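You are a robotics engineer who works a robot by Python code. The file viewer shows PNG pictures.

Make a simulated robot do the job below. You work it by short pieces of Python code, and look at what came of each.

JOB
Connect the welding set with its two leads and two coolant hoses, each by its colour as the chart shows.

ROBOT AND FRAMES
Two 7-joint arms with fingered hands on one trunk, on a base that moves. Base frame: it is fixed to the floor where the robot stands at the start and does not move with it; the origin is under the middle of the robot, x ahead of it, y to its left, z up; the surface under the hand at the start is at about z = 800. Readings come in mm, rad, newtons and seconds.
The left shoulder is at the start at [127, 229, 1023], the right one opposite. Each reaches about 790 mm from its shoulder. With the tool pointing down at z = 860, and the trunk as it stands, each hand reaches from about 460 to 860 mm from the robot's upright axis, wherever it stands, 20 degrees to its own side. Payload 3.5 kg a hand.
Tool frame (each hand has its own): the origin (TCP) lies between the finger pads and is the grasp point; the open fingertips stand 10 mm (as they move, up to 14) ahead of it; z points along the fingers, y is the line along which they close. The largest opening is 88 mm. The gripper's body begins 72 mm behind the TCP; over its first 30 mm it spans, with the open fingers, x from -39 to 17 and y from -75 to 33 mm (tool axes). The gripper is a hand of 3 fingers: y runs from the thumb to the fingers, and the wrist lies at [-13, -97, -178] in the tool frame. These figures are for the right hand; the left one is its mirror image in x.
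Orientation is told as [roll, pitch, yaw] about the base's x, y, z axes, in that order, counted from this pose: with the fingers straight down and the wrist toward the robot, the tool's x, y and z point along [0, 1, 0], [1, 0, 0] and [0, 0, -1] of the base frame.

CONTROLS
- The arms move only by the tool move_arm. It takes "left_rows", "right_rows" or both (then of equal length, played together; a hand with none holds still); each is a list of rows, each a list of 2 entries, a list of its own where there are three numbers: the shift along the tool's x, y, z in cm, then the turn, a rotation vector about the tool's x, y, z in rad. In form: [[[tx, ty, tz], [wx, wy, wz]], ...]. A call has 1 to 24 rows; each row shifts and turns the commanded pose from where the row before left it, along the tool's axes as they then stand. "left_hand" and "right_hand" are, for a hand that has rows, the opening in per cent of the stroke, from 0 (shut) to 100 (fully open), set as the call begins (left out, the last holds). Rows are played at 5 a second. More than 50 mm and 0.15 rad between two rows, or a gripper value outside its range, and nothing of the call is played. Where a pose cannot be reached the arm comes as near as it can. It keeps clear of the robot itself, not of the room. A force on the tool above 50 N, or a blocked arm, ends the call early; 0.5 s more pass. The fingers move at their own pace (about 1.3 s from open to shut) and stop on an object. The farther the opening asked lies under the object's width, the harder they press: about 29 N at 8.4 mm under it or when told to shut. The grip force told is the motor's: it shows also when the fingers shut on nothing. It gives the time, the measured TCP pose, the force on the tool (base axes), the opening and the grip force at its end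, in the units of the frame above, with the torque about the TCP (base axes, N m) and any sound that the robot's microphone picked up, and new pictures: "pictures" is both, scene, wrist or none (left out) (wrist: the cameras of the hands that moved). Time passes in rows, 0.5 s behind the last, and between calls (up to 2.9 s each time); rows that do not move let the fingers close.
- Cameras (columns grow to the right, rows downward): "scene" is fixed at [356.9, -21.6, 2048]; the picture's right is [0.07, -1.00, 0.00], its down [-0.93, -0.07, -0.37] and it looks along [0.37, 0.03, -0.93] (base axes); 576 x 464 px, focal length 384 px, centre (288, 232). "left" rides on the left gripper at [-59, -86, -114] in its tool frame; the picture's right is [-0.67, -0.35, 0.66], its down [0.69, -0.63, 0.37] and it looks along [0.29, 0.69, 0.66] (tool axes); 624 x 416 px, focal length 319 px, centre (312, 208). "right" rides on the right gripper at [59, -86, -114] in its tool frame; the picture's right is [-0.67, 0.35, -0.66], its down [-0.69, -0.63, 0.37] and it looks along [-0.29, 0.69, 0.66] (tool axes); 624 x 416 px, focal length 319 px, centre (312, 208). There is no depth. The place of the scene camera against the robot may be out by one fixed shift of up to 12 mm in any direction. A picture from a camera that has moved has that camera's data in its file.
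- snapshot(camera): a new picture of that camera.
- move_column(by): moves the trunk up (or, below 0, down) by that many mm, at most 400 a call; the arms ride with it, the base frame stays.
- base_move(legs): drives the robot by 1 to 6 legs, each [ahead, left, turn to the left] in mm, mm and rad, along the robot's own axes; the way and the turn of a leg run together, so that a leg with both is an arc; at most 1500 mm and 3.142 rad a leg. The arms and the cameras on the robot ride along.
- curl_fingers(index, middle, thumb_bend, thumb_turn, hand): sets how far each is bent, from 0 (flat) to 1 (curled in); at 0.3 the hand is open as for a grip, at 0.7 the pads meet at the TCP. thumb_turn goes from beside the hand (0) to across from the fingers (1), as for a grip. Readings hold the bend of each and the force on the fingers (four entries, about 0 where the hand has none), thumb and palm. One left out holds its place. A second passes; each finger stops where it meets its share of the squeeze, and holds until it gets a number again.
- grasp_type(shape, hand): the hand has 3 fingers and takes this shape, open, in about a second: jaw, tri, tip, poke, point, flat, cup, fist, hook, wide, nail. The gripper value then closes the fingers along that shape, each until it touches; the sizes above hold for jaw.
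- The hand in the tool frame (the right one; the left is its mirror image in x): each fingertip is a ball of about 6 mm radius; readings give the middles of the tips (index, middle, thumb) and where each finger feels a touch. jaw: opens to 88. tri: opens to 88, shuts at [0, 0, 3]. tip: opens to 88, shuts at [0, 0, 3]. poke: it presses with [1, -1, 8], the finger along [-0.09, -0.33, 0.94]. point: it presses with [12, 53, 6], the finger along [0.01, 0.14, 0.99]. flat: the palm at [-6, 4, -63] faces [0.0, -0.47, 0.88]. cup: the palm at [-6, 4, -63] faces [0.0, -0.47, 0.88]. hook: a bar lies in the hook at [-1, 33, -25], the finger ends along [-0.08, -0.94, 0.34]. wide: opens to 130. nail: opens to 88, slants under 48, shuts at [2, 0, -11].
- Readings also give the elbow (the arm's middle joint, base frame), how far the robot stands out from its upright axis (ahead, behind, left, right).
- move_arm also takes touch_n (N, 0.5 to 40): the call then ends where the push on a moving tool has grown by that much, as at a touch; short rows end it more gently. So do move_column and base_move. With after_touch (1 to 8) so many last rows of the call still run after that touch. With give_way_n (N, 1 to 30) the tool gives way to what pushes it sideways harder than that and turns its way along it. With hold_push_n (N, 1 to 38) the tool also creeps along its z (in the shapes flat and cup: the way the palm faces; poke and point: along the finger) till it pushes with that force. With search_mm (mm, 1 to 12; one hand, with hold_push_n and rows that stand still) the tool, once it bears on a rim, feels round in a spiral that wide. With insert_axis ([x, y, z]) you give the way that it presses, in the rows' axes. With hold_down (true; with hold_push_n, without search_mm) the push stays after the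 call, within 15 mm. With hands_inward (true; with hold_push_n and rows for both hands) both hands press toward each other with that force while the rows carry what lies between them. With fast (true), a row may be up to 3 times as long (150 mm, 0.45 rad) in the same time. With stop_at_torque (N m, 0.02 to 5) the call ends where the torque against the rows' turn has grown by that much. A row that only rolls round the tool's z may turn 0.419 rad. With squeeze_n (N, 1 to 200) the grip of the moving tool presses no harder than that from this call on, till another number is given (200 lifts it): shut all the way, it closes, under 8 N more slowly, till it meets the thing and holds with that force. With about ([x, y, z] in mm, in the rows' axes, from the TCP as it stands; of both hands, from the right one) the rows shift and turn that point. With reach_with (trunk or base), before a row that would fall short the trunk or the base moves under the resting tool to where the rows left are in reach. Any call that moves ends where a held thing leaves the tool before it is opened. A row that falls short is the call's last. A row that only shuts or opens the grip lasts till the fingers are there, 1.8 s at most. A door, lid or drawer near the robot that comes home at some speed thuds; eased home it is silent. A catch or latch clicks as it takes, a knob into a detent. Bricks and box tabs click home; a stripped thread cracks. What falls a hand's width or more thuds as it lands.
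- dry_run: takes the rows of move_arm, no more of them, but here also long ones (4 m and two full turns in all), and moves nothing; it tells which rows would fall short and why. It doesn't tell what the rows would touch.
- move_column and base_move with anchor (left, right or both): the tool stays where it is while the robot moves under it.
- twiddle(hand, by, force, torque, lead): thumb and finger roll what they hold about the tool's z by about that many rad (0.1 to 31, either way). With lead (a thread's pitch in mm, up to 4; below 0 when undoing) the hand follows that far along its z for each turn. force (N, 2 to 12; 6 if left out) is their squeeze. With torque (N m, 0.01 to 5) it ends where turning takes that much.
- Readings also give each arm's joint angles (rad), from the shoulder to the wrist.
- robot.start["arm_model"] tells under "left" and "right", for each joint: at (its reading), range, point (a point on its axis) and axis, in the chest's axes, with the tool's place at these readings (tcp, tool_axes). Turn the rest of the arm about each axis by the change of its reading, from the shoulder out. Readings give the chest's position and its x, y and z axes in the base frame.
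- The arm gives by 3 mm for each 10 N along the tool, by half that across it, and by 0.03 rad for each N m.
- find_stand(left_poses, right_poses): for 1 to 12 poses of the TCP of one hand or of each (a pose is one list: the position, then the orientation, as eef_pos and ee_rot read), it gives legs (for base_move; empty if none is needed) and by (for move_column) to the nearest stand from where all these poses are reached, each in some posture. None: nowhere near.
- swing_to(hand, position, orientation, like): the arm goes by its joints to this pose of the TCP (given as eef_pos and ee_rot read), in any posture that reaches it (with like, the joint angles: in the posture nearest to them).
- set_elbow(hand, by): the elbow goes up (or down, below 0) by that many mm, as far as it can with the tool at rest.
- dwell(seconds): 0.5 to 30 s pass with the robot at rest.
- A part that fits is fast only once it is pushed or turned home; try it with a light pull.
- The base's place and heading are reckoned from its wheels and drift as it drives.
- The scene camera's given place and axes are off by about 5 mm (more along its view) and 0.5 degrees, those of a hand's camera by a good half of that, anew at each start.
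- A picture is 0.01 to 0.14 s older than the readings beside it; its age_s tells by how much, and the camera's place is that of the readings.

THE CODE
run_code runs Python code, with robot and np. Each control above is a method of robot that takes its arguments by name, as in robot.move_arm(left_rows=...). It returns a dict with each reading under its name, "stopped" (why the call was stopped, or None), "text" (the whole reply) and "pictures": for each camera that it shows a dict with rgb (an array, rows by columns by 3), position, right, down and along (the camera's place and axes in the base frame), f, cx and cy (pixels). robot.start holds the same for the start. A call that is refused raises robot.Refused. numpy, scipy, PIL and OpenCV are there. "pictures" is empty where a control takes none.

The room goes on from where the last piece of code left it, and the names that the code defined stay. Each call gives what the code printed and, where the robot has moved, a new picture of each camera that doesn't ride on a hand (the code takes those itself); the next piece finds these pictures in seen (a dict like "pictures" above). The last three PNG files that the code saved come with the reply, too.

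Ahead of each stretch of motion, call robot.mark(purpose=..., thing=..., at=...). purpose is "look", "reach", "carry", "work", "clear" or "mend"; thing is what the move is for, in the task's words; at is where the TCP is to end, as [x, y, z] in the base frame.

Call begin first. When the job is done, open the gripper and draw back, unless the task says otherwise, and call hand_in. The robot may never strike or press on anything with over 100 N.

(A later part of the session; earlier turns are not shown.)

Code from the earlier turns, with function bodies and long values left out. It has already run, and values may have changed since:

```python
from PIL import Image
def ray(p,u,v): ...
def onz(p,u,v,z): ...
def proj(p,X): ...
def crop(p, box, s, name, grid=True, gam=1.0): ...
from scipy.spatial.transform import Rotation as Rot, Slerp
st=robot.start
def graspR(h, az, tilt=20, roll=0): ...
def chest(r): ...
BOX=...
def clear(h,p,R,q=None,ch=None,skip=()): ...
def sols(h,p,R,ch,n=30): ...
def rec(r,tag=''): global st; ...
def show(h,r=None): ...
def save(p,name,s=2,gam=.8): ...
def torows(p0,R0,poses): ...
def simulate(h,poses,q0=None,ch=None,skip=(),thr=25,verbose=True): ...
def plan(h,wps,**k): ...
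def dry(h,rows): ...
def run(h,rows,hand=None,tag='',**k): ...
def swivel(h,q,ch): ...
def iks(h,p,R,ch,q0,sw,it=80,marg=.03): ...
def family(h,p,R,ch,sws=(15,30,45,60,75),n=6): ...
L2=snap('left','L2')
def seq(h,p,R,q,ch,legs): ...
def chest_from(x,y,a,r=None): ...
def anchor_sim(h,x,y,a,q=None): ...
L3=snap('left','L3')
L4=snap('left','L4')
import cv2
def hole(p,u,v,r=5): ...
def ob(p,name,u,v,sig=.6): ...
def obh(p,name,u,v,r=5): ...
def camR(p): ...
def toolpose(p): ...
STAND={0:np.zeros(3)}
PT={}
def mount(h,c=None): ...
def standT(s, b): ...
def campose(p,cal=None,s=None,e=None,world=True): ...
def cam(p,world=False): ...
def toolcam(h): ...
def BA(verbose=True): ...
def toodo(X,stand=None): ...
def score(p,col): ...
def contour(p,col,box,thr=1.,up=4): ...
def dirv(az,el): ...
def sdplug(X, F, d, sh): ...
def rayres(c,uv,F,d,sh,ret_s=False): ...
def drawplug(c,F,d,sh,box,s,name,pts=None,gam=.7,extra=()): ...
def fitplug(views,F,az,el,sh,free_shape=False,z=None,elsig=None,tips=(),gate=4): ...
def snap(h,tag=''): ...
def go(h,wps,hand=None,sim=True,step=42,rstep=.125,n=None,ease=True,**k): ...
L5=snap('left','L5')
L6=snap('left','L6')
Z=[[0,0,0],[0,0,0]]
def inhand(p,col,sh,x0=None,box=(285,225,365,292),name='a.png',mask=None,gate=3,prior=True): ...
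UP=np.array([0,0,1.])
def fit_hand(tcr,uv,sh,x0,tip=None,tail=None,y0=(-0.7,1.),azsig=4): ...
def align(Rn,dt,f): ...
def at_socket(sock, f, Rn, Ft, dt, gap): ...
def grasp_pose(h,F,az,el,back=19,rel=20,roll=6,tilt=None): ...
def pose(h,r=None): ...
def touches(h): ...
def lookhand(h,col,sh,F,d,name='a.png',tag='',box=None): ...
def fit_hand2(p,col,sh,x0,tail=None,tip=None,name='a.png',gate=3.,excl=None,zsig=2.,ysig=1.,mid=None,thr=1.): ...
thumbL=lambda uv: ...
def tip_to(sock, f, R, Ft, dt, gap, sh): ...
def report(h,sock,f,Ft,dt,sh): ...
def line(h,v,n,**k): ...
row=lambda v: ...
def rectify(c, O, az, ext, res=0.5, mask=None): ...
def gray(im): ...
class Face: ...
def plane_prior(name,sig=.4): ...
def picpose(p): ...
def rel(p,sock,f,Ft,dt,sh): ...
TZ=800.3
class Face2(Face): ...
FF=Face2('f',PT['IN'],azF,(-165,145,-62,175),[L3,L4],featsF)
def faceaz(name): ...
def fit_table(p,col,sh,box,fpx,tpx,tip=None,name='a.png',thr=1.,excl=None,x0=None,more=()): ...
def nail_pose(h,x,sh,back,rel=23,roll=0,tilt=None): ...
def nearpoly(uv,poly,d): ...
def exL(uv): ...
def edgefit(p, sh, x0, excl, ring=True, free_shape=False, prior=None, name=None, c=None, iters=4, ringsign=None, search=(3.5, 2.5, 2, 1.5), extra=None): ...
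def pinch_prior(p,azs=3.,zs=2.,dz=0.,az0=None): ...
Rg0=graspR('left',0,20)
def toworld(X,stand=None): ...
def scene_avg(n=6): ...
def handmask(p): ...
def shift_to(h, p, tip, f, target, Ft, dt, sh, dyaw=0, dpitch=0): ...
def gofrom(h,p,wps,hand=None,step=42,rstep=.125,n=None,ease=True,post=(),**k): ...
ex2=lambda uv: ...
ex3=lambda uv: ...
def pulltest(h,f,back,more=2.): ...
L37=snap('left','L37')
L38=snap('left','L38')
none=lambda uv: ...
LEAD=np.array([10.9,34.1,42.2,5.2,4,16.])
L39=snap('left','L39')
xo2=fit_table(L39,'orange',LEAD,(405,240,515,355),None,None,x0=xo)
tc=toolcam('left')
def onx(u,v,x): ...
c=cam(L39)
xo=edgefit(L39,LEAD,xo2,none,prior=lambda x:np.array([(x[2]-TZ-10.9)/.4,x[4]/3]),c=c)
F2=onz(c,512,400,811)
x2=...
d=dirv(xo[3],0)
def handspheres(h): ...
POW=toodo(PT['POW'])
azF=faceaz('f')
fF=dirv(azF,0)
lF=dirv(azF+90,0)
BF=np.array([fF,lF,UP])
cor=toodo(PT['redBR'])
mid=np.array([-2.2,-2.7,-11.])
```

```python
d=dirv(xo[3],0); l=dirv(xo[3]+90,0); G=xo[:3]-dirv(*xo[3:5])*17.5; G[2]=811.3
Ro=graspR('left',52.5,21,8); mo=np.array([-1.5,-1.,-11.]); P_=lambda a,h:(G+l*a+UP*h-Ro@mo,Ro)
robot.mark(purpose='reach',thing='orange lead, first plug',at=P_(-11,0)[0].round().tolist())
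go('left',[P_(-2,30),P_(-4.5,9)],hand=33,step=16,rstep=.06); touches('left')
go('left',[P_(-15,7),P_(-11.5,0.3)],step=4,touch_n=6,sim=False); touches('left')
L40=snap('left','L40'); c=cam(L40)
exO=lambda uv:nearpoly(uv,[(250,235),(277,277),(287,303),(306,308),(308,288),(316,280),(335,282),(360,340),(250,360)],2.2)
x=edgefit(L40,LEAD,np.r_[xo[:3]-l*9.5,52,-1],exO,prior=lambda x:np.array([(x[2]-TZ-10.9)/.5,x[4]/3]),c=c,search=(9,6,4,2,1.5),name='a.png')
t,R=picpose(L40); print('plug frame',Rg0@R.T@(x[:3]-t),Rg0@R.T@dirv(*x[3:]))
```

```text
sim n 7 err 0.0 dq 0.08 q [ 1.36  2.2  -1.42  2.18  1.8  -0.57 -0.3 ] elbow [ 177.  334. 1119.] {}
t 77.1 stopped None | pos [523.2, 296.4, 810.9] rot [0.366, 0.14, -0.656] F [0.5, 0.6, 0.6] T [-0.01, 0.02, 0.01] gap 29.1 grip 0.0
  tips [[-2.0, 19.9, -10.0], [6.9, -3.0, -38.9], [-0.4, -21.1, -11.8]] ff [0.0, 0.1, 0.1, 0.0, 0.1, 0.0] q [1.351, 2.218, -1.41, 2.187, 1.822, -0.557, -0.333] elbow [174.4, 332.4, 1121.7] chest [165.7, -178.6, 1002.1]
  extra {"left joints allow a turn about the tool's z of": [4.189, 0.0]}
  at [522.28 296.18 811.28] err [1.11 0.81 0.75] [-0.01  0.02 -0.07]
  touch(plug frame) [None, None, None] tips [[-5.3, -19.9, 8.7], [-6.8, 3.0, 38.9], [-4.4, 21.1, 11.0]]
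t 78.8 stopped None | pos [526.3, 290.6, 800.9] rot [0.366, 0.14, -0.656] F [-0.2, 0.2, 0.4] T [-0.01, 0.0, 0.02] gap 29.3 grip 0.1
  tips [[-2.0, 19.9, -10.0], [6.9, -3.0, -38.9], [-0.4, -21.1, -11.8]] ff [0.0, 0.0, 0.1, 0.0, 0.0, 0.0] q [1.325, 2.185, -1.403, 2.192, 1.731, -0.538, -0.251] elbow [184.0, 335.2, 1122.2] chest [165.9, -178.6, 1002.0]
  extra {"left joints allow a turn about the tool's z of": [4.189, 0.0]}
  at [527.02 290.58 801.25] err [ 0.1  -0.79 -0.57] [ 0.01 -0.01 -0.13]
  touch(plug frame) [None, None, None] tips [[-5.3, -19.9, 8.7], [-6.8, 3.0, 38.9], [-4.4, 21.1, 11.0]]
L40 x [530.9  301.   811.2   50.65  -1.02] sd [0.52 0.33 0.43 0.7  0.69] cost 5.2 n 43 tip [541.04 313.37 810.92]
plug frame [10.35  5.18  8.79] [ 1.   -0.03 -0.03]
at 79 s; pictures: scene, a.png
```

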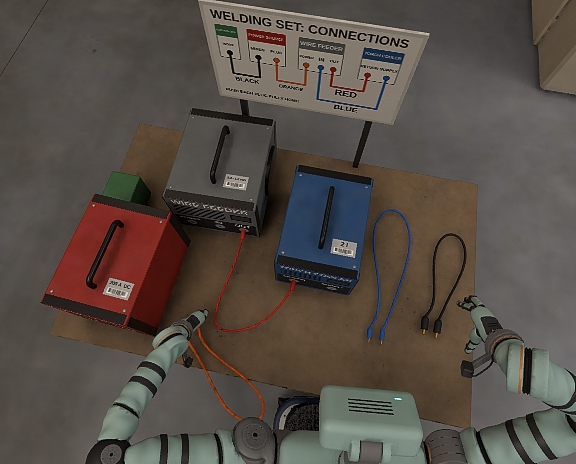

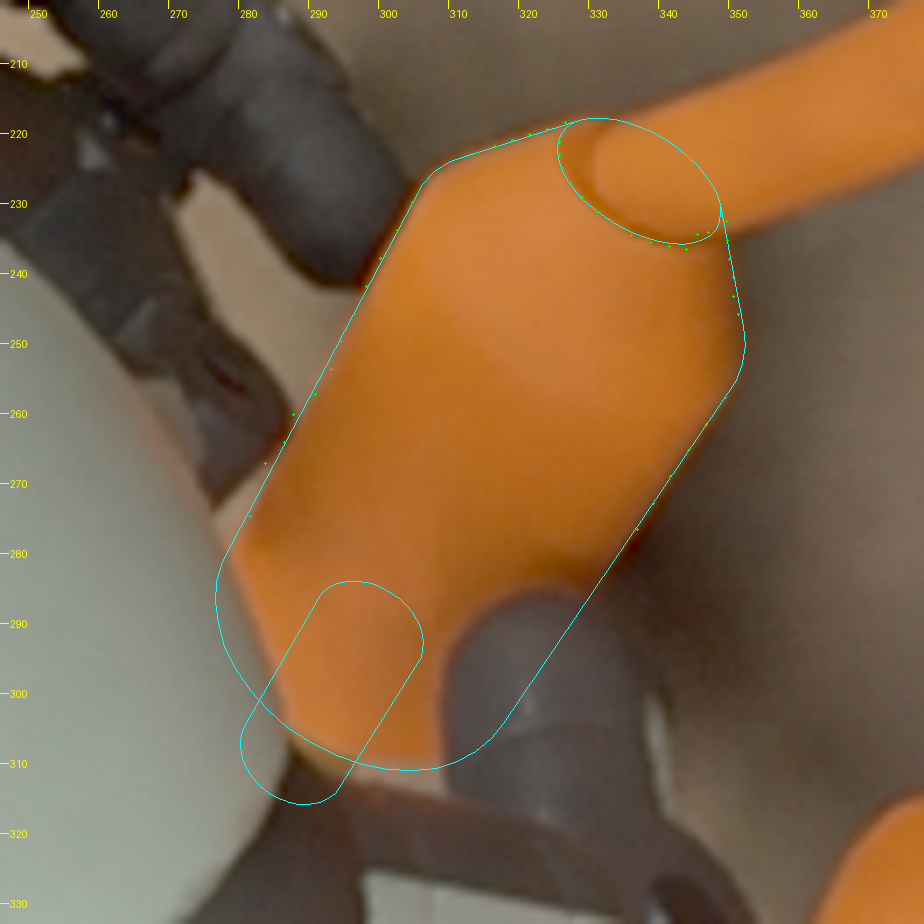

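```python
run('left',[Z]*6,hand=0,squeeze_n=15); touches('left')
L41=snap('left','L41')
exO=lambda uv:nearpoly(uv,[(250,235),(277,277),(287,303),(304,306),(304,287),(312,276),(325,273),(335,280),(360,340),(250,360)],2.2)
xh=edgefit(L41,LEAD,[10.3,3.5,9,-2,-1.5],exO,prior=pinch_prior(L41,azs=5),search=(6,4,2,1.5),name='a.png')
if st['left_gripper_force']>5 and st['left_finger_gap']>12:
    robot.mark(purpose='carry',thing='orange lead plug to the feeder POWER socket',at=[830,345,850])
    p,R=pose('left')
    go('left',[(p+[2,2,22],R),([590,280,855],graspR('left',35,22,25)),([670,272,862],graspR('left',18,22,52))],step=24,rstep=.1); touches('left')
    L42=snap('left','L42'); xh=edgefit(L42,LEAD,xh,exO,prior=pinch_prior(L42,azs=8),search=(9,6,4,2,1.5),name='b.png'); save(L42,'c.png')
```

```text
t 81.1 stopped None | pos [526.7, 290.8, 801.9] rot [0.367, 0.139, -0.653] F [-0.7, -0.1, 2.4] T [0.02, -0.01, 0.02] gap 14.0 grip 15.3
  tips [[-2.7, 12.0, -9.9], [7.3, -3.8, -47.9], [-3.0, -16.1, -10.4]] ff [14.8, 0.0, 0.1, 0.1, 16.2, 0.0] q [1.325, 2.185, -1.401, 2.192, 1.735, -0.539, -0.251] elbow [183.8, 334.3, 1116.9] chest [165.4, -178.8, 1002.1]
  extra {'left_mean force': [-0.07, 0.39, 0.98], 'left_touch': [[-3.5, 9.0, -9.0], None, [-1.9, -13.3, -10.0]], 'right_mean force': [0.07, 0.04, 0.08], "left joints allow a turn about the tool's z of": [4.189, 0.0]}
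  touch(plug frame) [[-6.4, -9.0, 7.3], None, [-5.2, 13.3, 8.7]] tips [[-5.9, -12.0, 8.4], [-9.5, 3.8, 47.5], [-6.4, 16.1, 8.7]]
L41 x [10.12  2.56  7.7  -1.7  -2.11] sd [0.43 0.48 0.39 0.63 0.56] cost 5.4 n 47 tip [26.1   2.08  7.11]
sim n 13 err 0.0 dq 0.14 q [ 1.63  1.44 -1.19  1.63  1.91 -1.84 -0.39] elbow [ 381.  308. 1043.] {}
t 84.1 stopped None | pos [669.4, 271.5, 863.5] rot [0.392, 0.905, -1.246] F [0.1, 0.0, 0.1] T [0.01, -0.06, 0.03] gap 13.3 grip 14.7
  tips [[-2.7, 12.0, -9.9], [7.7, -2.7, -49.5], [-3.0, -16.1, -10.4]] ff [15.4, 0.0, 0.0, 0.0, 14.7, 0.0] q [1.651, 1.47, -1.218, 1.672, 1.92, -1.833, -0.372] elbow [377.7, 312.0, 1048.7] chest [167.2, -180.9, 1001.6]
  extra {'left_touch': [[-2.9, 9.6, -8.9], None, [-1.9, -12.3, -11.1]], "left joints allow a turn about the tool's z of": [3.665, -4.014]}
  at [669.48 271.22 862.66] err [-0.52 -0.78  0.66] [ 0.05 -0.27  0.23]
  touch(plug frame) [[-5.8, -9.6, 7.4], None, [-5.6, 12.3, 9.8]] tips [[-5.9, -12.0, 8.4], [-9.7, 2.7, 49.1], [-6.4, 16.1, 8.7]]
L42 x [10.35  3.15  7.54  0.5  -1.33] sd [0.42 0.77 0.61 0.9  0.73] cost 2.1 n 44 tip [26.35  3.29  7.17]
at 84 s; pictures: scene, a.png, b.png, c.png
```

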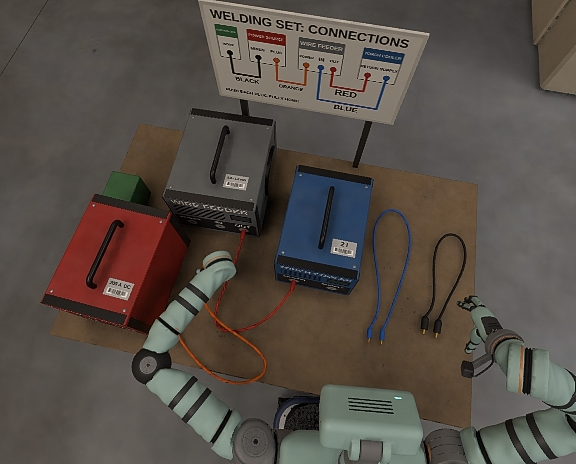

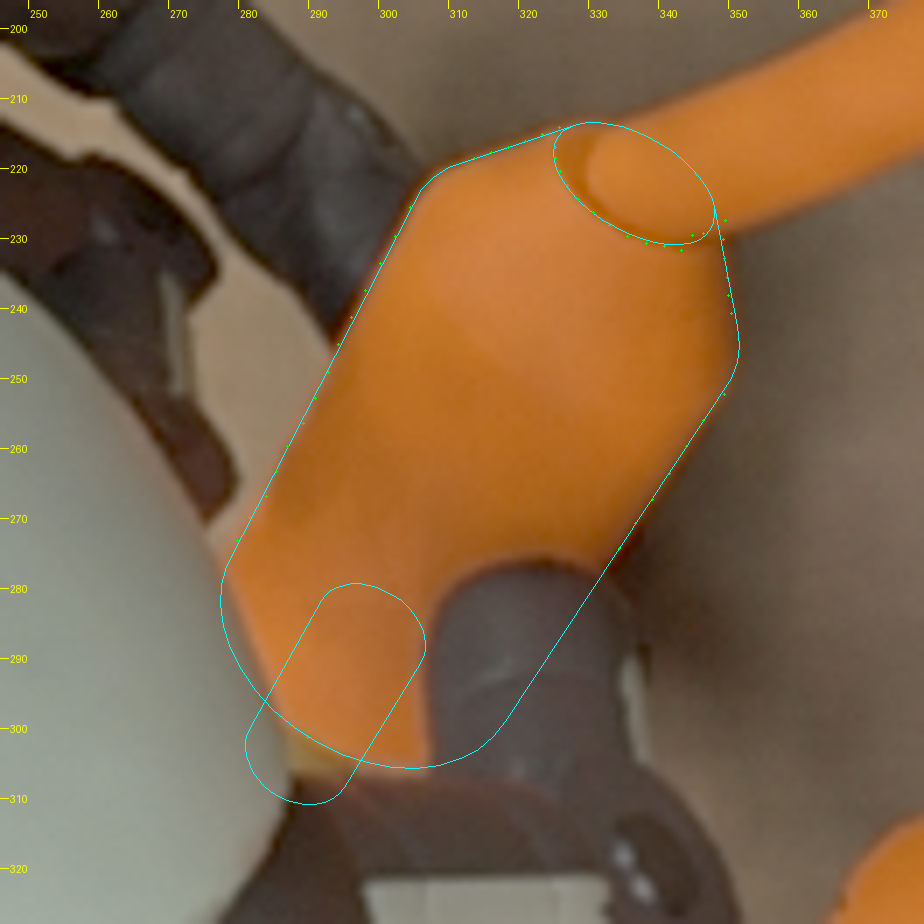

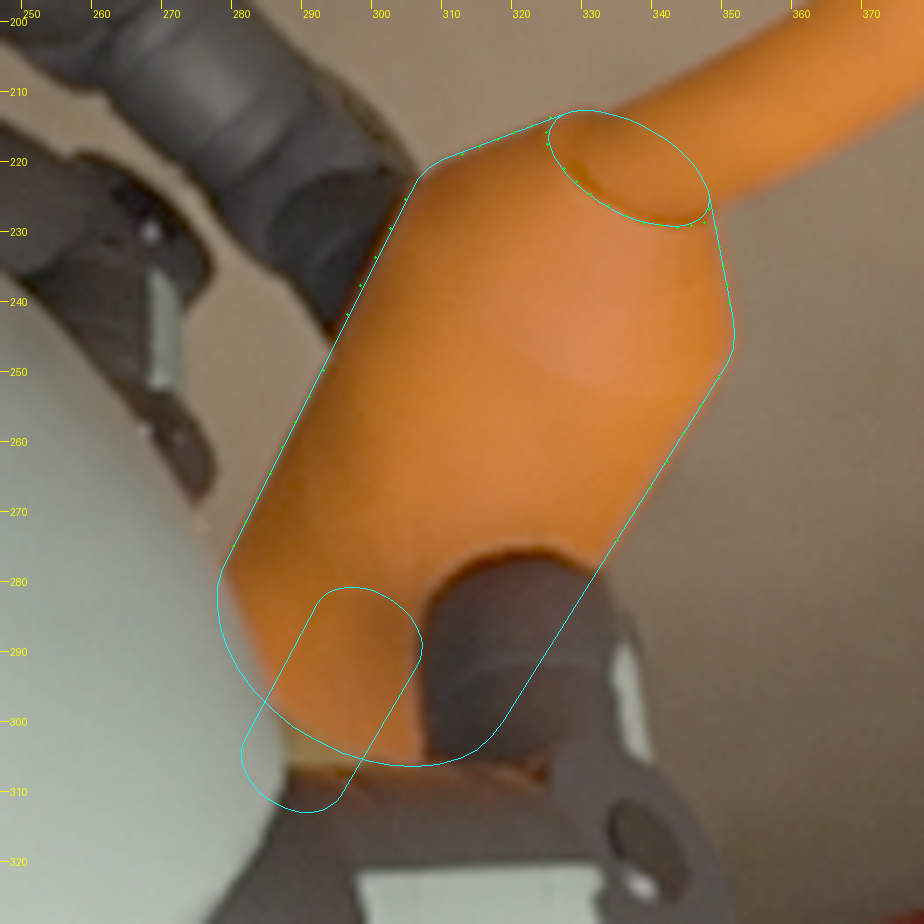

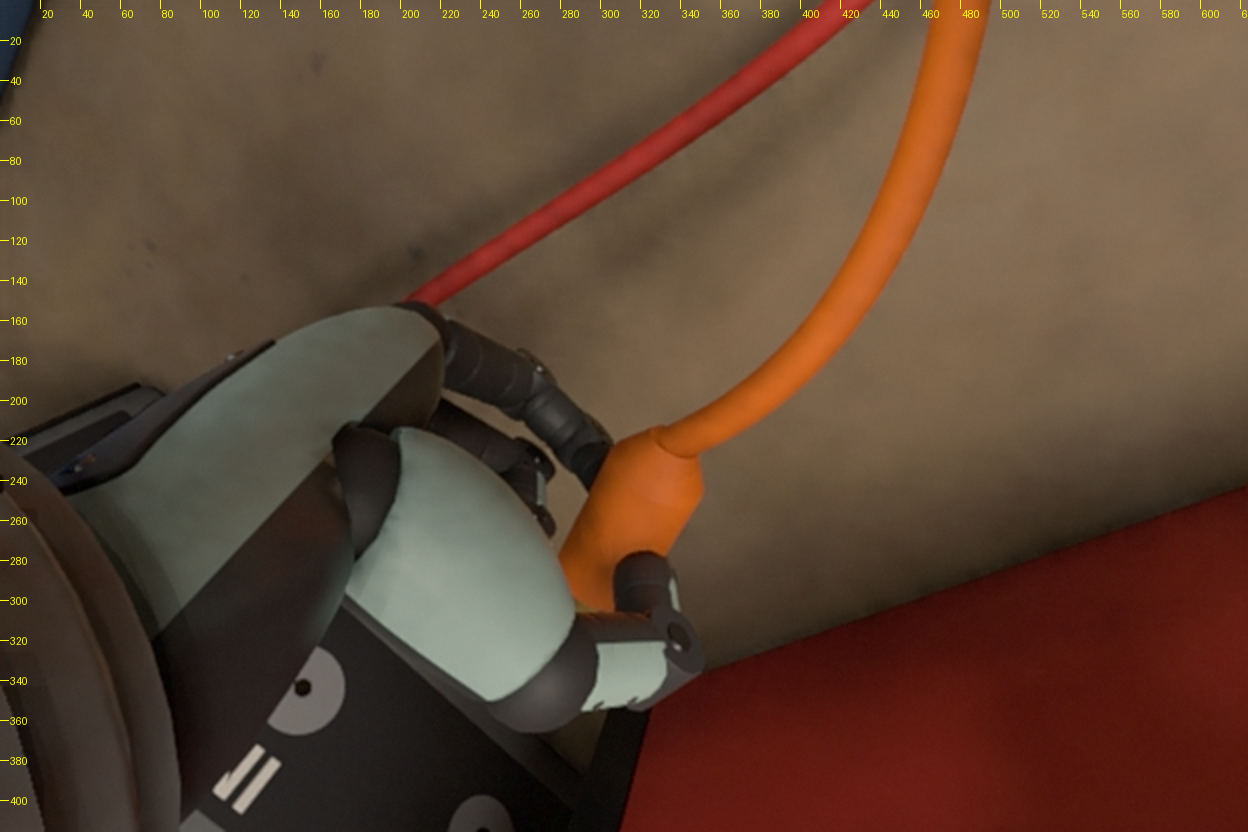

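```python
print(obh(L42,'IN',151.5,344,7),FF.add(L42)); BA(False)
def upd():
    global POW,azF,fF,lF,BF
    POW=toodo(PT['POW']); azF=faceaz('f'); fF=dirv(azF,0); lF=dirv(azF+90,0); BF=np.array([fF,lF,UP])
upd(); print(POW,azF,STAND[3])
Ft,dt=Rg0.T@xh[:3],Rg0.T@dirv(*xh[3:])
RP=align(graspR('left',azF+9,23,73),dt,dirv(azF+9,0)); RP=Rot.from_rotvec(RP[:,1]*0).as_matrix()@RP
def tipat(R,v,sock,B,sh): return sock+B.T@np.array(v,float)-R@(Ft+dt*sh[5])
pp=tipat(RP,[-14,-11,0],POW,BF,LEAD); print(pp,np.degrees(np.arcsin(RP[:,2]@dirv(azF+9,0))))
for v in ([-14,-11,0],[-3,0,0],[8,0,0]): print({a:b for a,b in clear('left',tipat(RP,v,POW,BF,LEAD),RP).items() if b[0]<20})
go('left',[([745,292,860],graspR('left',8,22,68)),(pp,RP)],step=18,rstep=.08); touches('left')
L43=snap('left','L43'); xh=edgefit(L43,LEAD,xh,exO,prior=pinch_prior(L43,azs=8),search=(9,6,4,2,1.5),name='a.png'); save(L43,'b.png',gam=.6)
Ft,dt=Rg0.T@xh[:3],Rg0.T@dirv(*xh[3:]); print(FF.add(L43)); BA(False); upd(); tip=rel(L43,POW,fF,Ft,dt,LEAD); print(L43.get('e'))
```

```text
(150.26, 343.18) 0
[841.02 335.28 853.71] -4.975099334657923 [-1.8   0.39 -0.54]
[799.52 330.22 848.5 ] 21.32523175171778
{'thumb': (10, 'red'), 'wrist': (17, 'grey')}
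{'fing': (16, 'red'), 'thumb': (8, 'red'), 'palm': (14, 'grey'), 'flange': (10, 'grey'), 'wrist': (6, 'grey')}
{'fing': (7, 'grey'), 'thumb': (14, 'grey'), 'palm': (3, 'grey'), 'flange': (-1, 'grey'), 'wrist': (-5, 'grey')}
sim n 10 err 0.0 dq 0.11 q [ 1.68  1.01 -1.26  0.88  1.48 -1.69 -1.04] elbow [ 471.  222. 1002.] {'fing': (21, 'red'), 'thumb': (10, 'red'), 'flange': (21, 'grey'), 'wrist': (17, 'grey'), 'fore': (23, 'grey')}
t 87.3 stopped None | pos [801.1, 330.1, 845.6] rot [0.341, 1.273, -1.54] F [-0.6, 0.2, -1.0] T [0.02, -0.04, 0.03] gap 13.3 grip 14.6
  tips [[-2.6, 11.9, -9.1], [7.7, -2.7, -49.5], [-3.0, -16.1, -10.4]] ff [15.7, 0.1, 0.1, 0.1, 15.1, 0.1] q [1.665, 1.035, -1.241, 0.932, 1.477, -1.7, -1.023] elbow [466.7, 227.4, 1001.6] chest [167.7, -181.0, 1001.5]
  extra {'left_touch': [[-2.9, 9.5, -9.9], None, [-2.1, -12.6, -10.6]], "left joints allow a turn about the tool's z of": [0.349, -3.491]}
  at [801.33 330.19 845.6 ] err [ 1.8  -0.03 -2.91] [-0.09  0.07 -0.39]
  touch(plug frame) [[-6.1, -9.5, 8.3], None, [-5.6, 12.6, 9.2]] tips [[-5.6, -11.9, 7.7], [-9.7, 2.7, 49.1], [-6.4, 16.1, 8.7]]
L43 x [  9.13   3.96   3.98   2.1  -15.28] sd [0.44 0.43 0.33 0.59 0.4 ] cost 8.6 n 52 tip [24.55  4.53 -0.24]
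1
   L43 tip rel socket (in,left,up) [-16.42  -3.99  -5.1 ] front [-31.18 -10.12  -4.34] yaw,pitch [22.55 -2.69]
[-0.32 -0.14 -0.83  0.13  0.09 -0.08]
at 87 s; pictures: scene, a.png, b.png
```

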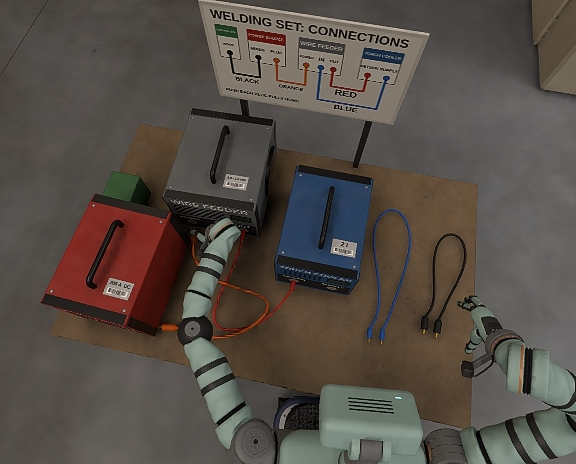

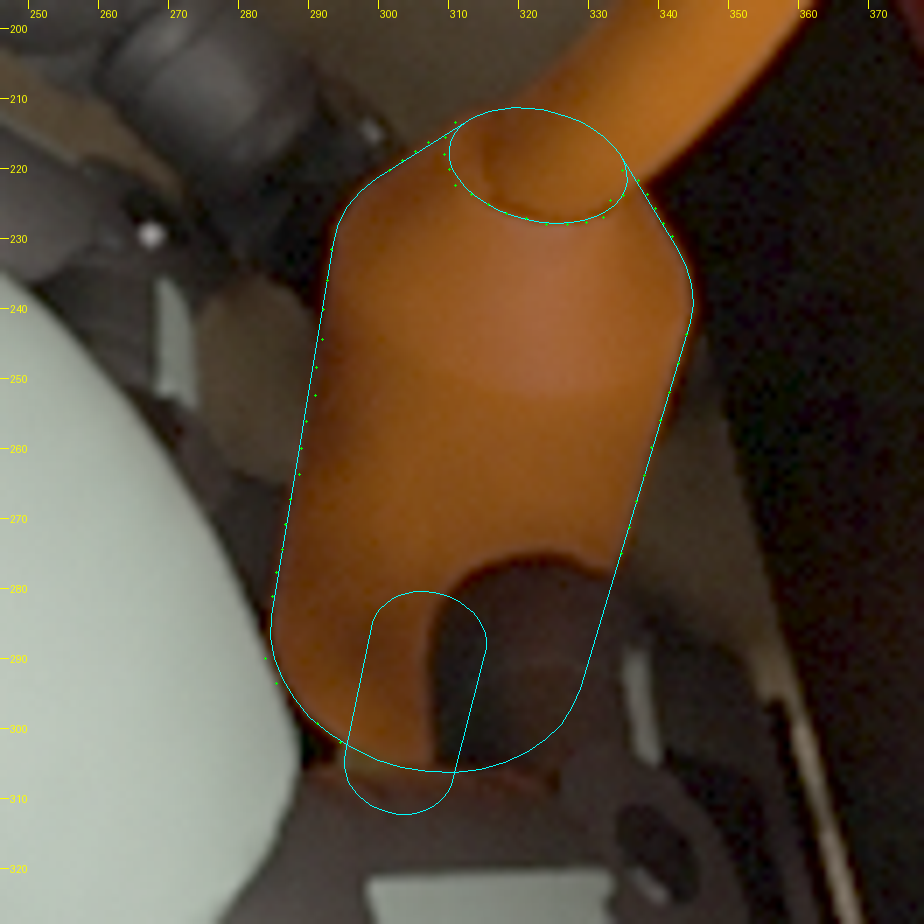

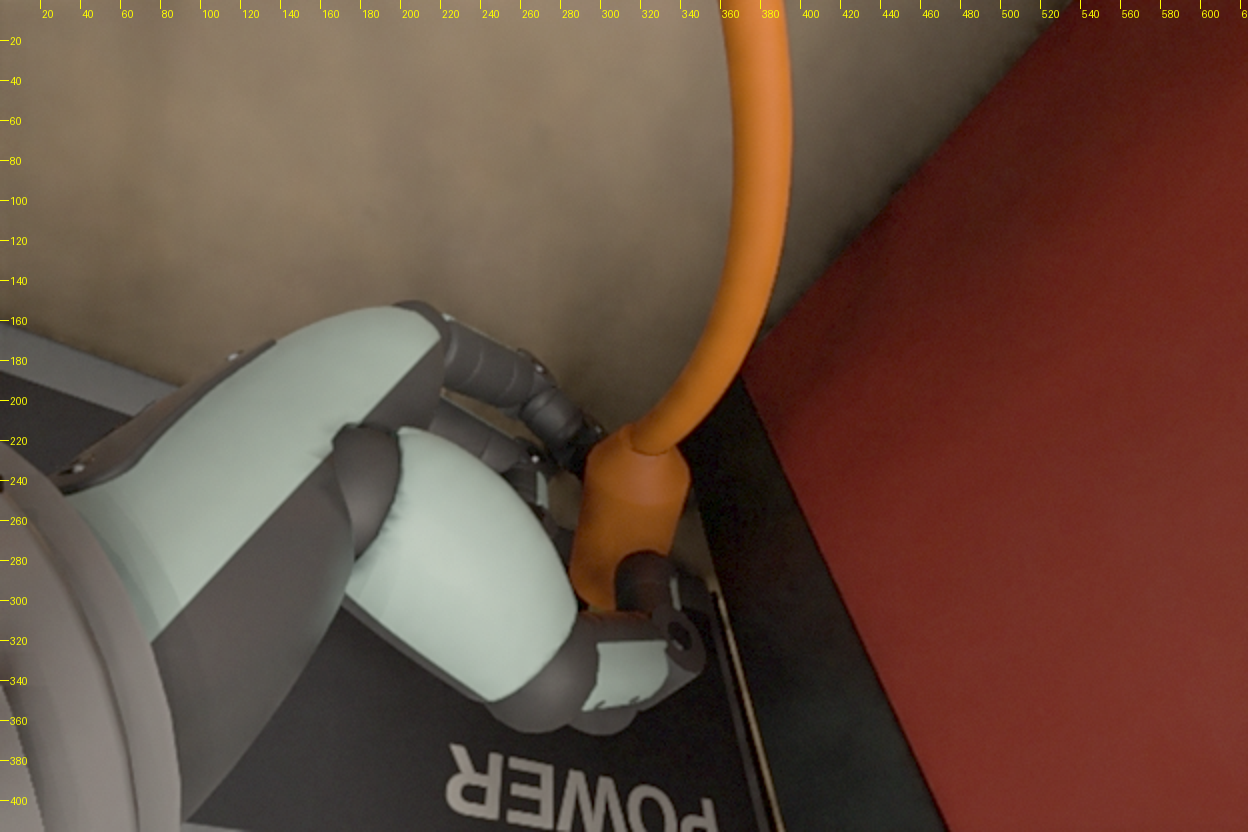

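```python
FF.feats+=[(-124,32,6),(-112,32,7),(-100,33,7),(-94,32,7),(-80,32,7),(-72,33,6),(-64,32,6),(-141,20,4)]
for p in (L2,L3,L4,L5,L6,L37,L42,L43): print(p.get('tag'),FF.add(p),end='; ')
BA(); upd(); tip=rel(L43,POW,fF,Ft,dt,LEAD); print(L43['e'],POW)
ims=[]
for p in (L3,L4,L37,L43):
    im,m=rectify(cam(p,True),PT['POW'],azF,(-60,60,-60,60),.25,handmask(p)); im=((255*(im/255.)**.55)*(.6+.4*m[...,None])).astype(np.uint8).copy()
    cv2.circle(im,(240,240),68,(0,255,255),1); cv2.circle(im,(240,240),17,(0,255,255),1); ims.append(im)
Image.fromarray(np.vstack([np.hstack(ims[:2]),np.hstack(ims[2:])])).save('a.png')
c=cam(L43); cor=toodo(PT['redBR']); print(BF@(cor-POW),[proj(c,[cor[0],cor[1],z]) for z in (806,854,900)])
crop(seen['scene'],(130,200,310,380),6,'b.png',gam=.7)
```

```text
L2 33; L3 35; L4 12; L5 9; L6 7; L37 6; L42 0; L43 5; cost 49.1 rms 0.14 CAL {'left': array([-2.37, -1.23, -0.86,  0.  ,  0.16, -0.89]), 'right': array([-2.05,  0.21, -0.61, -3.08,  3.64, -2.63]), 'scene': array([  2.32,   2.18, -16.04,  -1.7 ,   0.42,  -4.11])} STAND {0: array([0., 0., 0.]), 1: array([-0.03,  0.13, -0.67]), 2: array([-1.37,  0.25, -1.76]), 3: array([-2.37,  0.13,  0.46])}
big []
   L43 tip rel socket (in,left,up) [-16.29  -3.97  -5.44] front [-31.05 -10.1   -4.69] yaw,pitch [22.56 -2.69]
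[-0.31 -0.14 -1.11  0.18  0.11 -0.15] [842.31 335.16 854.09]
[-50.43   3.96 -47.65] [array([340.14, 216.51]), array([356.55, 278.22]), array([383.45, 379.33])]
at 87 s; pictures: a.png, b.png
```

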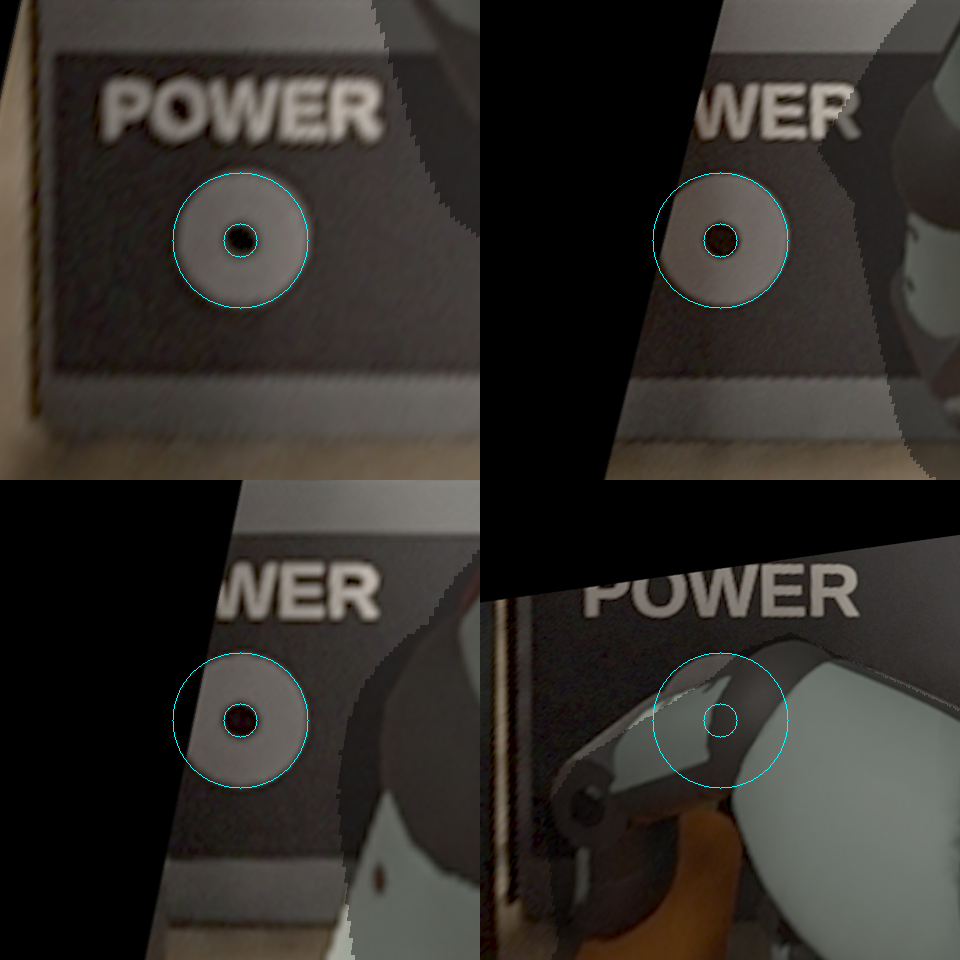

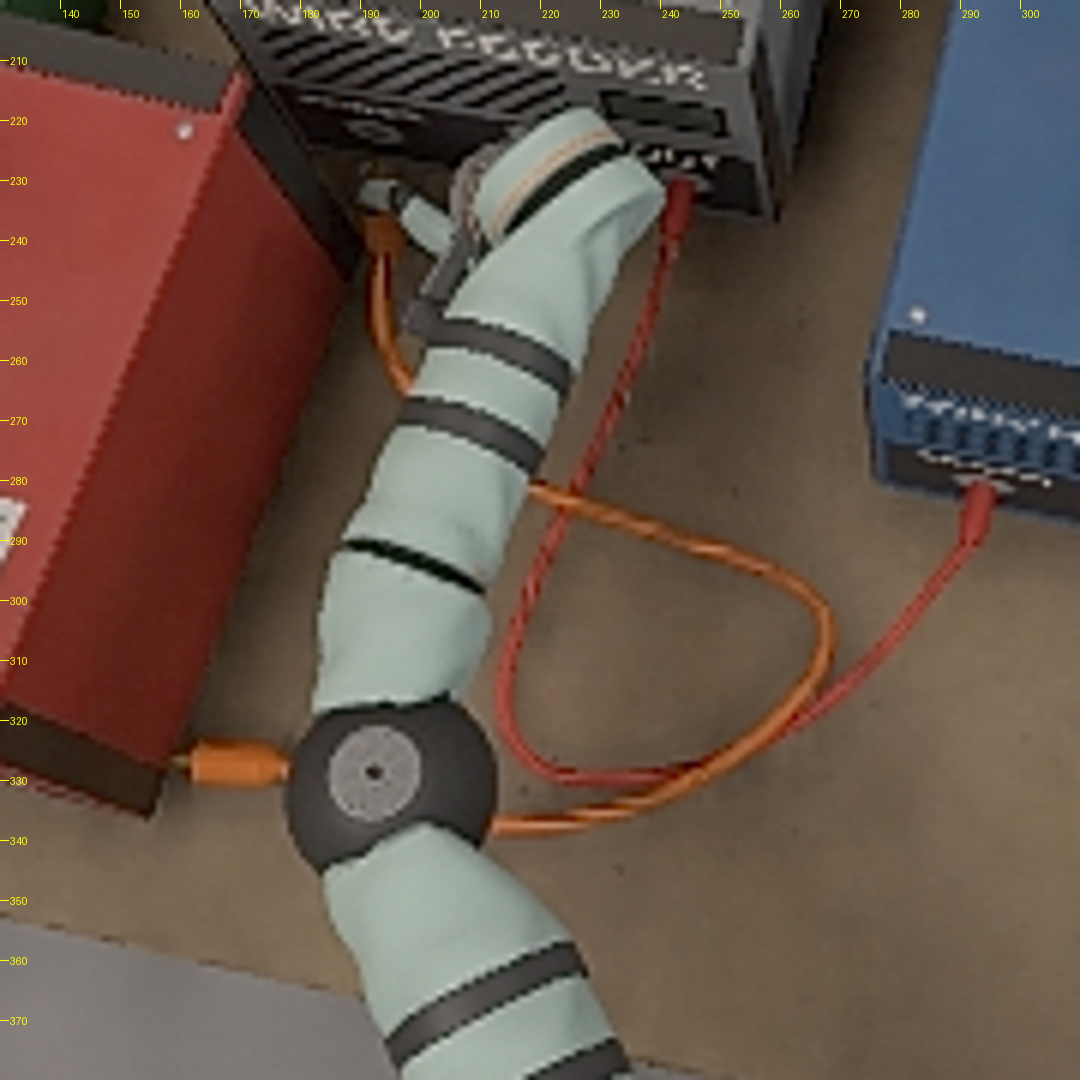

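```python
def state(h,tag,face,name,az,sh,x0,excl,azs=8,img='a.png',search=(9,6,4,2,1.5)):
    p=snap(h,tag); x=edgefit(p,sh,x0,excl,prior=pinch_prior(p,azs=azs),search=search,name=img)
    n=face.add(p) if face else 0
    if n: BA(False)
    R0=graspR(h,0,20); Ft,dt=R0.T@x[:3],R0.T@dirv(*x[3:]); f=dirv(az,0)
    tip=rel(p,toodo(PT[name]),f,Ft,dt,sh); print('   feats',n,'F(in,left,up)',np.array([f,np.cross(UP,f),UP])@np.array(st.get(h+'_mean force',st[h+'_wrist_force'])))
    return p,x,Ft,dt,tip
w=shift_to('left',L43,tip,fF,[-5,0,0],Ft,dt,LEAD,-9,2); print({a:b for a,b in clear('left',*w).items() if b[0]<20})
gofrom('left',L43,[w],step=4,rstep=.04,hand=0,squeeze_n=22,touch_n=6)
L44,xh,Ft,dt,tip=state('left','L44',FF,'POW',azF,LEAD,xh,exO); save(L44,'b.png',gam=.6)
```

```text
{'fing': (18, 'red'), 'thumb': (8, 'red')}
t 89.0 stopped None | pos [812.4, 337.4, 851.1] rot [0.433, 1.272, -1.604] F [-0.2, -0.2, -0.4] T [-0.04, -0.02, 0.04] gap 13.3 grip 22.2
  tips [[-1.8, 11.3, -9.9], [7.7, -2.7, -49.5], [-5.0, -16.0, -11.6]] ff [21.7, 0.0, 0.1, 0.0, 20.7, 0.1] q [1.634, 1.103, -1.213, 1.011, 1.428, -1.566, -1.185] elbow [454.3, 247.6, 1002.1] chest [167.6, -180.9, 1001.5]
  extra {'left_touch': [[-2.2, 9.4, -9.5], None, [-3.2, -12.5, -9.7]], "left joints allow a turn about the tool's z of": [0.698, -3.665]}
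  touch(plug frame) [[-5.3, -9.4, 8.2], None, [-6.3, 12.5, 8.0]] tips [[-5.1, -11.3, 8.7], [-9.7, 2.7, 49.1], [-8.7, 16.0, 9.2]]
L44 x [  8.43   5.57   4.43   7.34 -15.86] sd [0.43 0.48 0.32 0.72 0.49] cost 8.2 n 48 tip [23.69  7.53  0.06]
   L44 tip rel socket (in,left,up) [-7.32  0.31  3.2 ] front [-22.68  -4.06   2.24] yaw,pitch [15.88  3.47]
   feats 5 F(in,left,up) [-0.18 -0.22 -0.4 ]
at 89 s; pictures: scene, a.png, b.png
```

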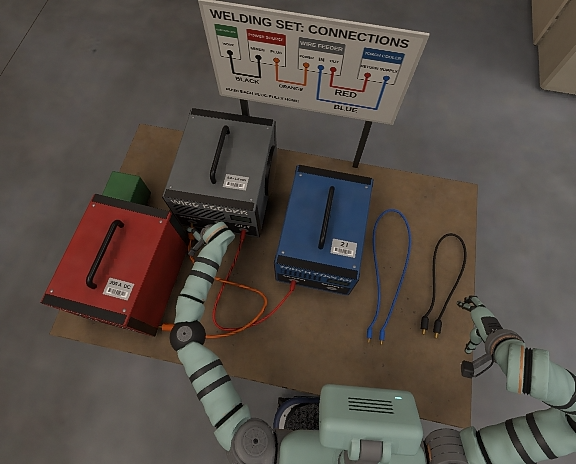

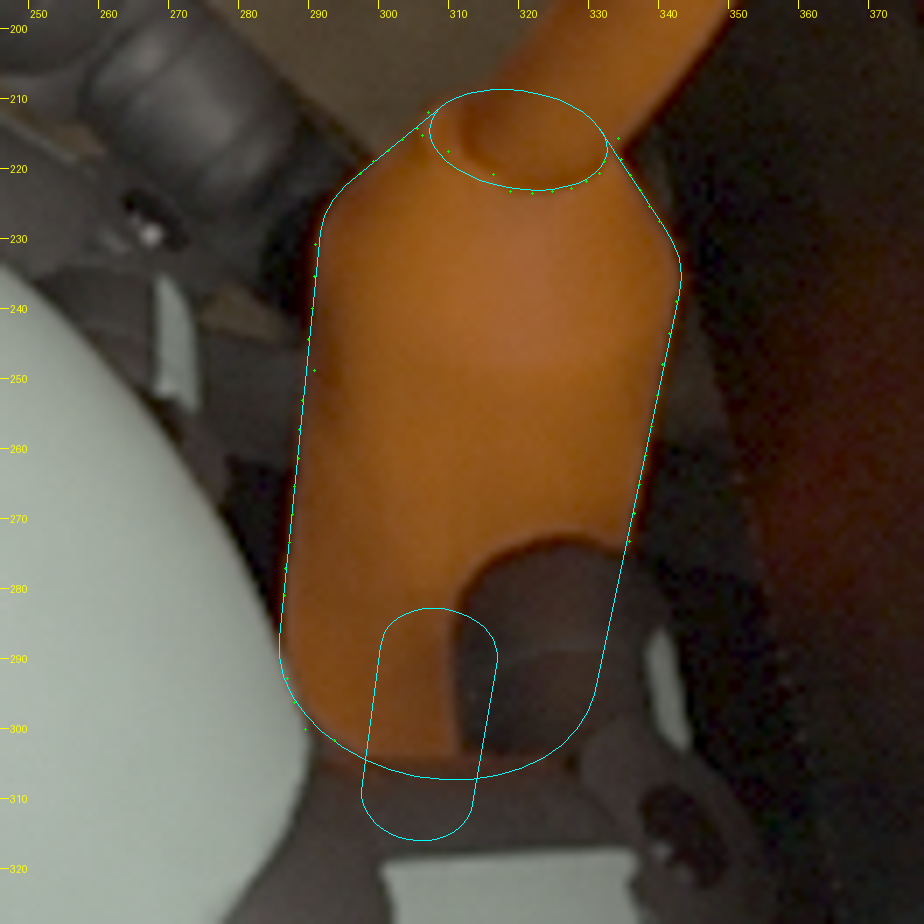

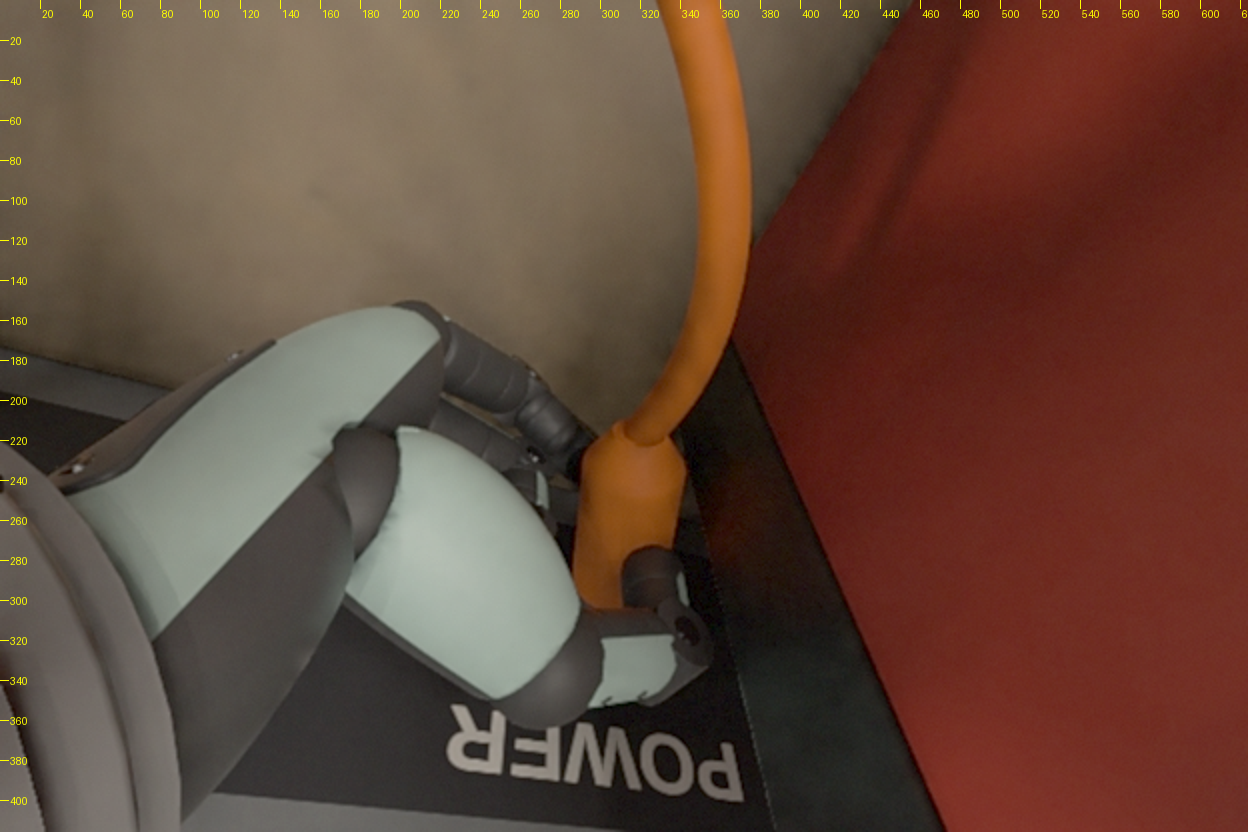

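```python
robot.mark(purpose='work',thing='push the orange lead plug into the feeder POWER socket',at=[833,344,851])
w1=shift_to('left',L44,tip,fF,[-2.5,-0.8,-0.1],Ft,dt,LEAD,-3.5,-2); w2=shift_to('left',L44,tip,fF,[7,0.6,0],Ft,dt,LEAD,-5.5,-2.5)
print({a:b for a,b in clear('left',*w2).items() if b[0]<20})
gofrom('left',L44,[w1,w2],step=2.5,rstep=.025,hand=0,squeeze_n=19,touch_n=5)
L45,xh,Ft,dt,tip=state('left','L45',FF,'POW',azF,LEAD,xh,exO)
```

```text
{'fing': (12, 'grey'), 'thumb': (14, 'grey')}
t 91.2 stopped stopped in row 8 (left hand): the force on the tool changed by as much as was asked; the commanded pose now lies on the row's line, as far along as the tool got | pos [820.6, 337.9, 852.4] rot [0.315, 1.271, -1.812] F [-2.0, 0.5, 4.2] T [0.01, -0.17, 0.06] gap 13.5 grip 19.0
  tips [[-4.5, 12.3, -10.0], [7.7, -2.7, -49.5], [-2.3, -15.7, -11.2]] ff [19.6, 0.0, 0.2, 0.0, 24.0, 0.0] q [1.634, 1.087, -1.196, 0.96, 1.436, -1.522, -1.339] elbow [456.6, 243.5, 1004.9] chest [166.5, -179.8, 1001.7]
  extra {'left_touch': [[-4.5, 9.0, -10.1], None, [-0.5, -13.0, -9.3]], "left joints allow a turn about the tool's z of": [0.698, -3.84], 'stopped in row 8 (left hand)': "the force on the tool changed by as much as was asked; the commanded pose now lies on the row's line, as far along as the tool got"}
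  touch(plug frame) [[-7.7, -9.0, 8.0], None, [-3.7, 13.0, 8.6]] tips [[-7.6, -12.3, 7.9], [-9.7, 2.7, 49.1], [-6.0, 15.7, 9.7]]
L45 x [  8.47   4.81   4.59   4.14 -15.86] sd [0.45 0.49 0.34 0.71 0.49] cost 9.5 n 47 tip [23.82  5.92  0.22]
   L45 tip rel socket (in,left,up) [ 1.93 -0.9   1.25] front [-13.84  -3.61   1.65] yaw,pitch [ 9.74 -1.41]
   feats 3 F(in,left,up) [-2.04  0.32  4.2 ]
at 91 s; pictures: scene, a.png
```

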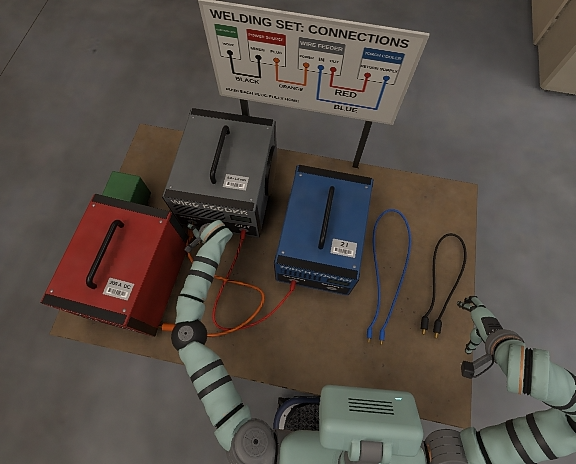

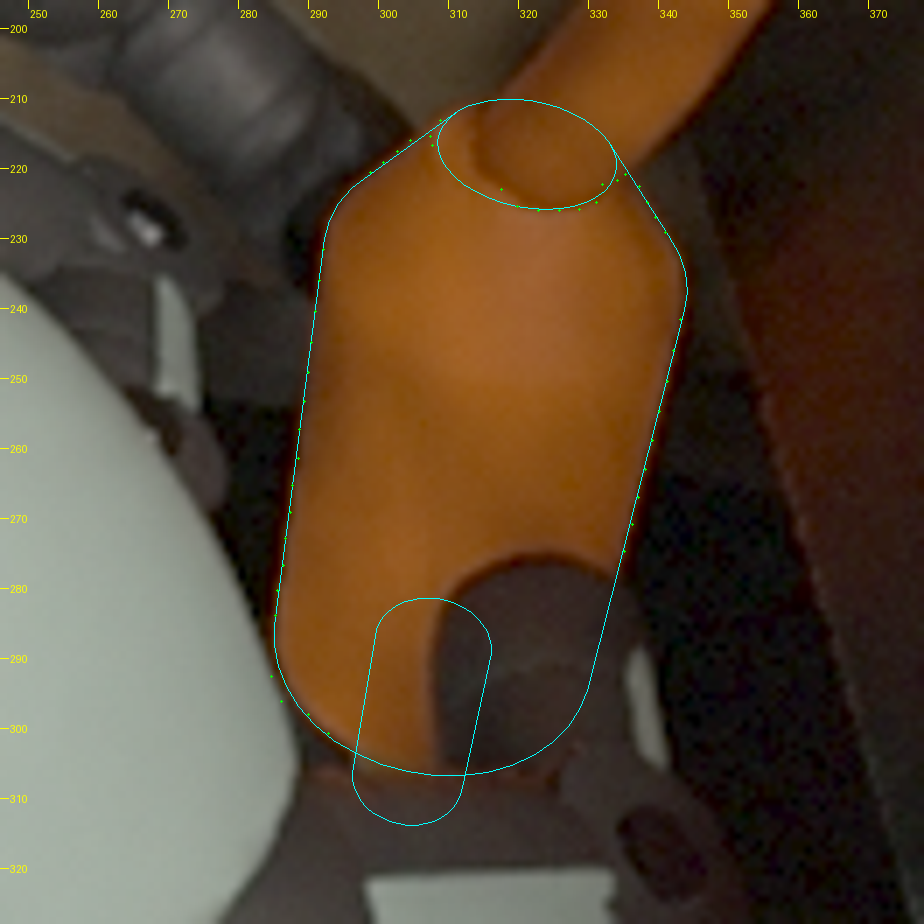

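```python
p,R=pose('left')
run('left',[row(UP*1.2+fF*.8),row(fF*2+lF*.3),row(fF*2+lF*.6),row(fF*2+lF*1.),row(fF*2+lF*1.)],touch_n=8); touches('left')
L46,xh,Ft,dt,tip=state('left','L46',FF,'POW',azF,LEAD,xh,exO)
```

```text
t 92.6 stopped stopped in row 5 (left hand): the force on the tool changed by as much as was asked; the commanded pose now lies on the row's line, as far along as the tool got | pos [822.2, 338.0, 852.2] rot [0.306, 1.272, -1.817] F [-3.3, 1.1, 2.0] T [0.01, -0.11, 0.02] gap 13.6 grip 18.6
  tips [[-4.5, 12.3, -10.0], [7.7, -2.7, -49.5], [-2.3, -15.7, -11.2]] ff [20.6, 0.0, 0.1, 0.0, 22.6, 0.1] q [1.639, 1.077, -1.19, 0.934, 1.435, -1.518, -1.358] elbow [459.7, 238.1, 1003.7] chest [166.6, -179.4, 1001.6]
  extra {'left_touch': [[-4.6, 9.1, -9.2], None, [-1.5, -13.4, -10.5]], "left joints allow a turn about the tool's z of": [0.698, -3.84], 'stopped in row 5 (left hand)': "the force on the tool changed by as much as was asked; the commanded pose now lies on the row's line, as far along as the tool got"}
  touch(plug frame) [[-7.5, -9.1, 7.1], None, [-5.0, 13.4, 9.4]] tips [[-7.6, -12.3, 7.9], [-9.7, 2.7, 49.1], [-6.0, 15.7, 9.7]]
L46 x [  7.95   4.27   5.03   2.06 -14.8 ] sd [0.42 0.44 0.32 0.6  0.4 ] cost 8.2 n 51 tip [23.41  4.83  0.95]
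   L46 tip rel socket (in,left,up) [ 4.18 -0.48  1.36] front [-11.65  -2.69   2.22] yaw,pitch [ 7.94 -3.09]
   feats 3 F(in,left,up) [-3.38  0.8   2.  ]
at 93 s; pictures: scene, a.png
```

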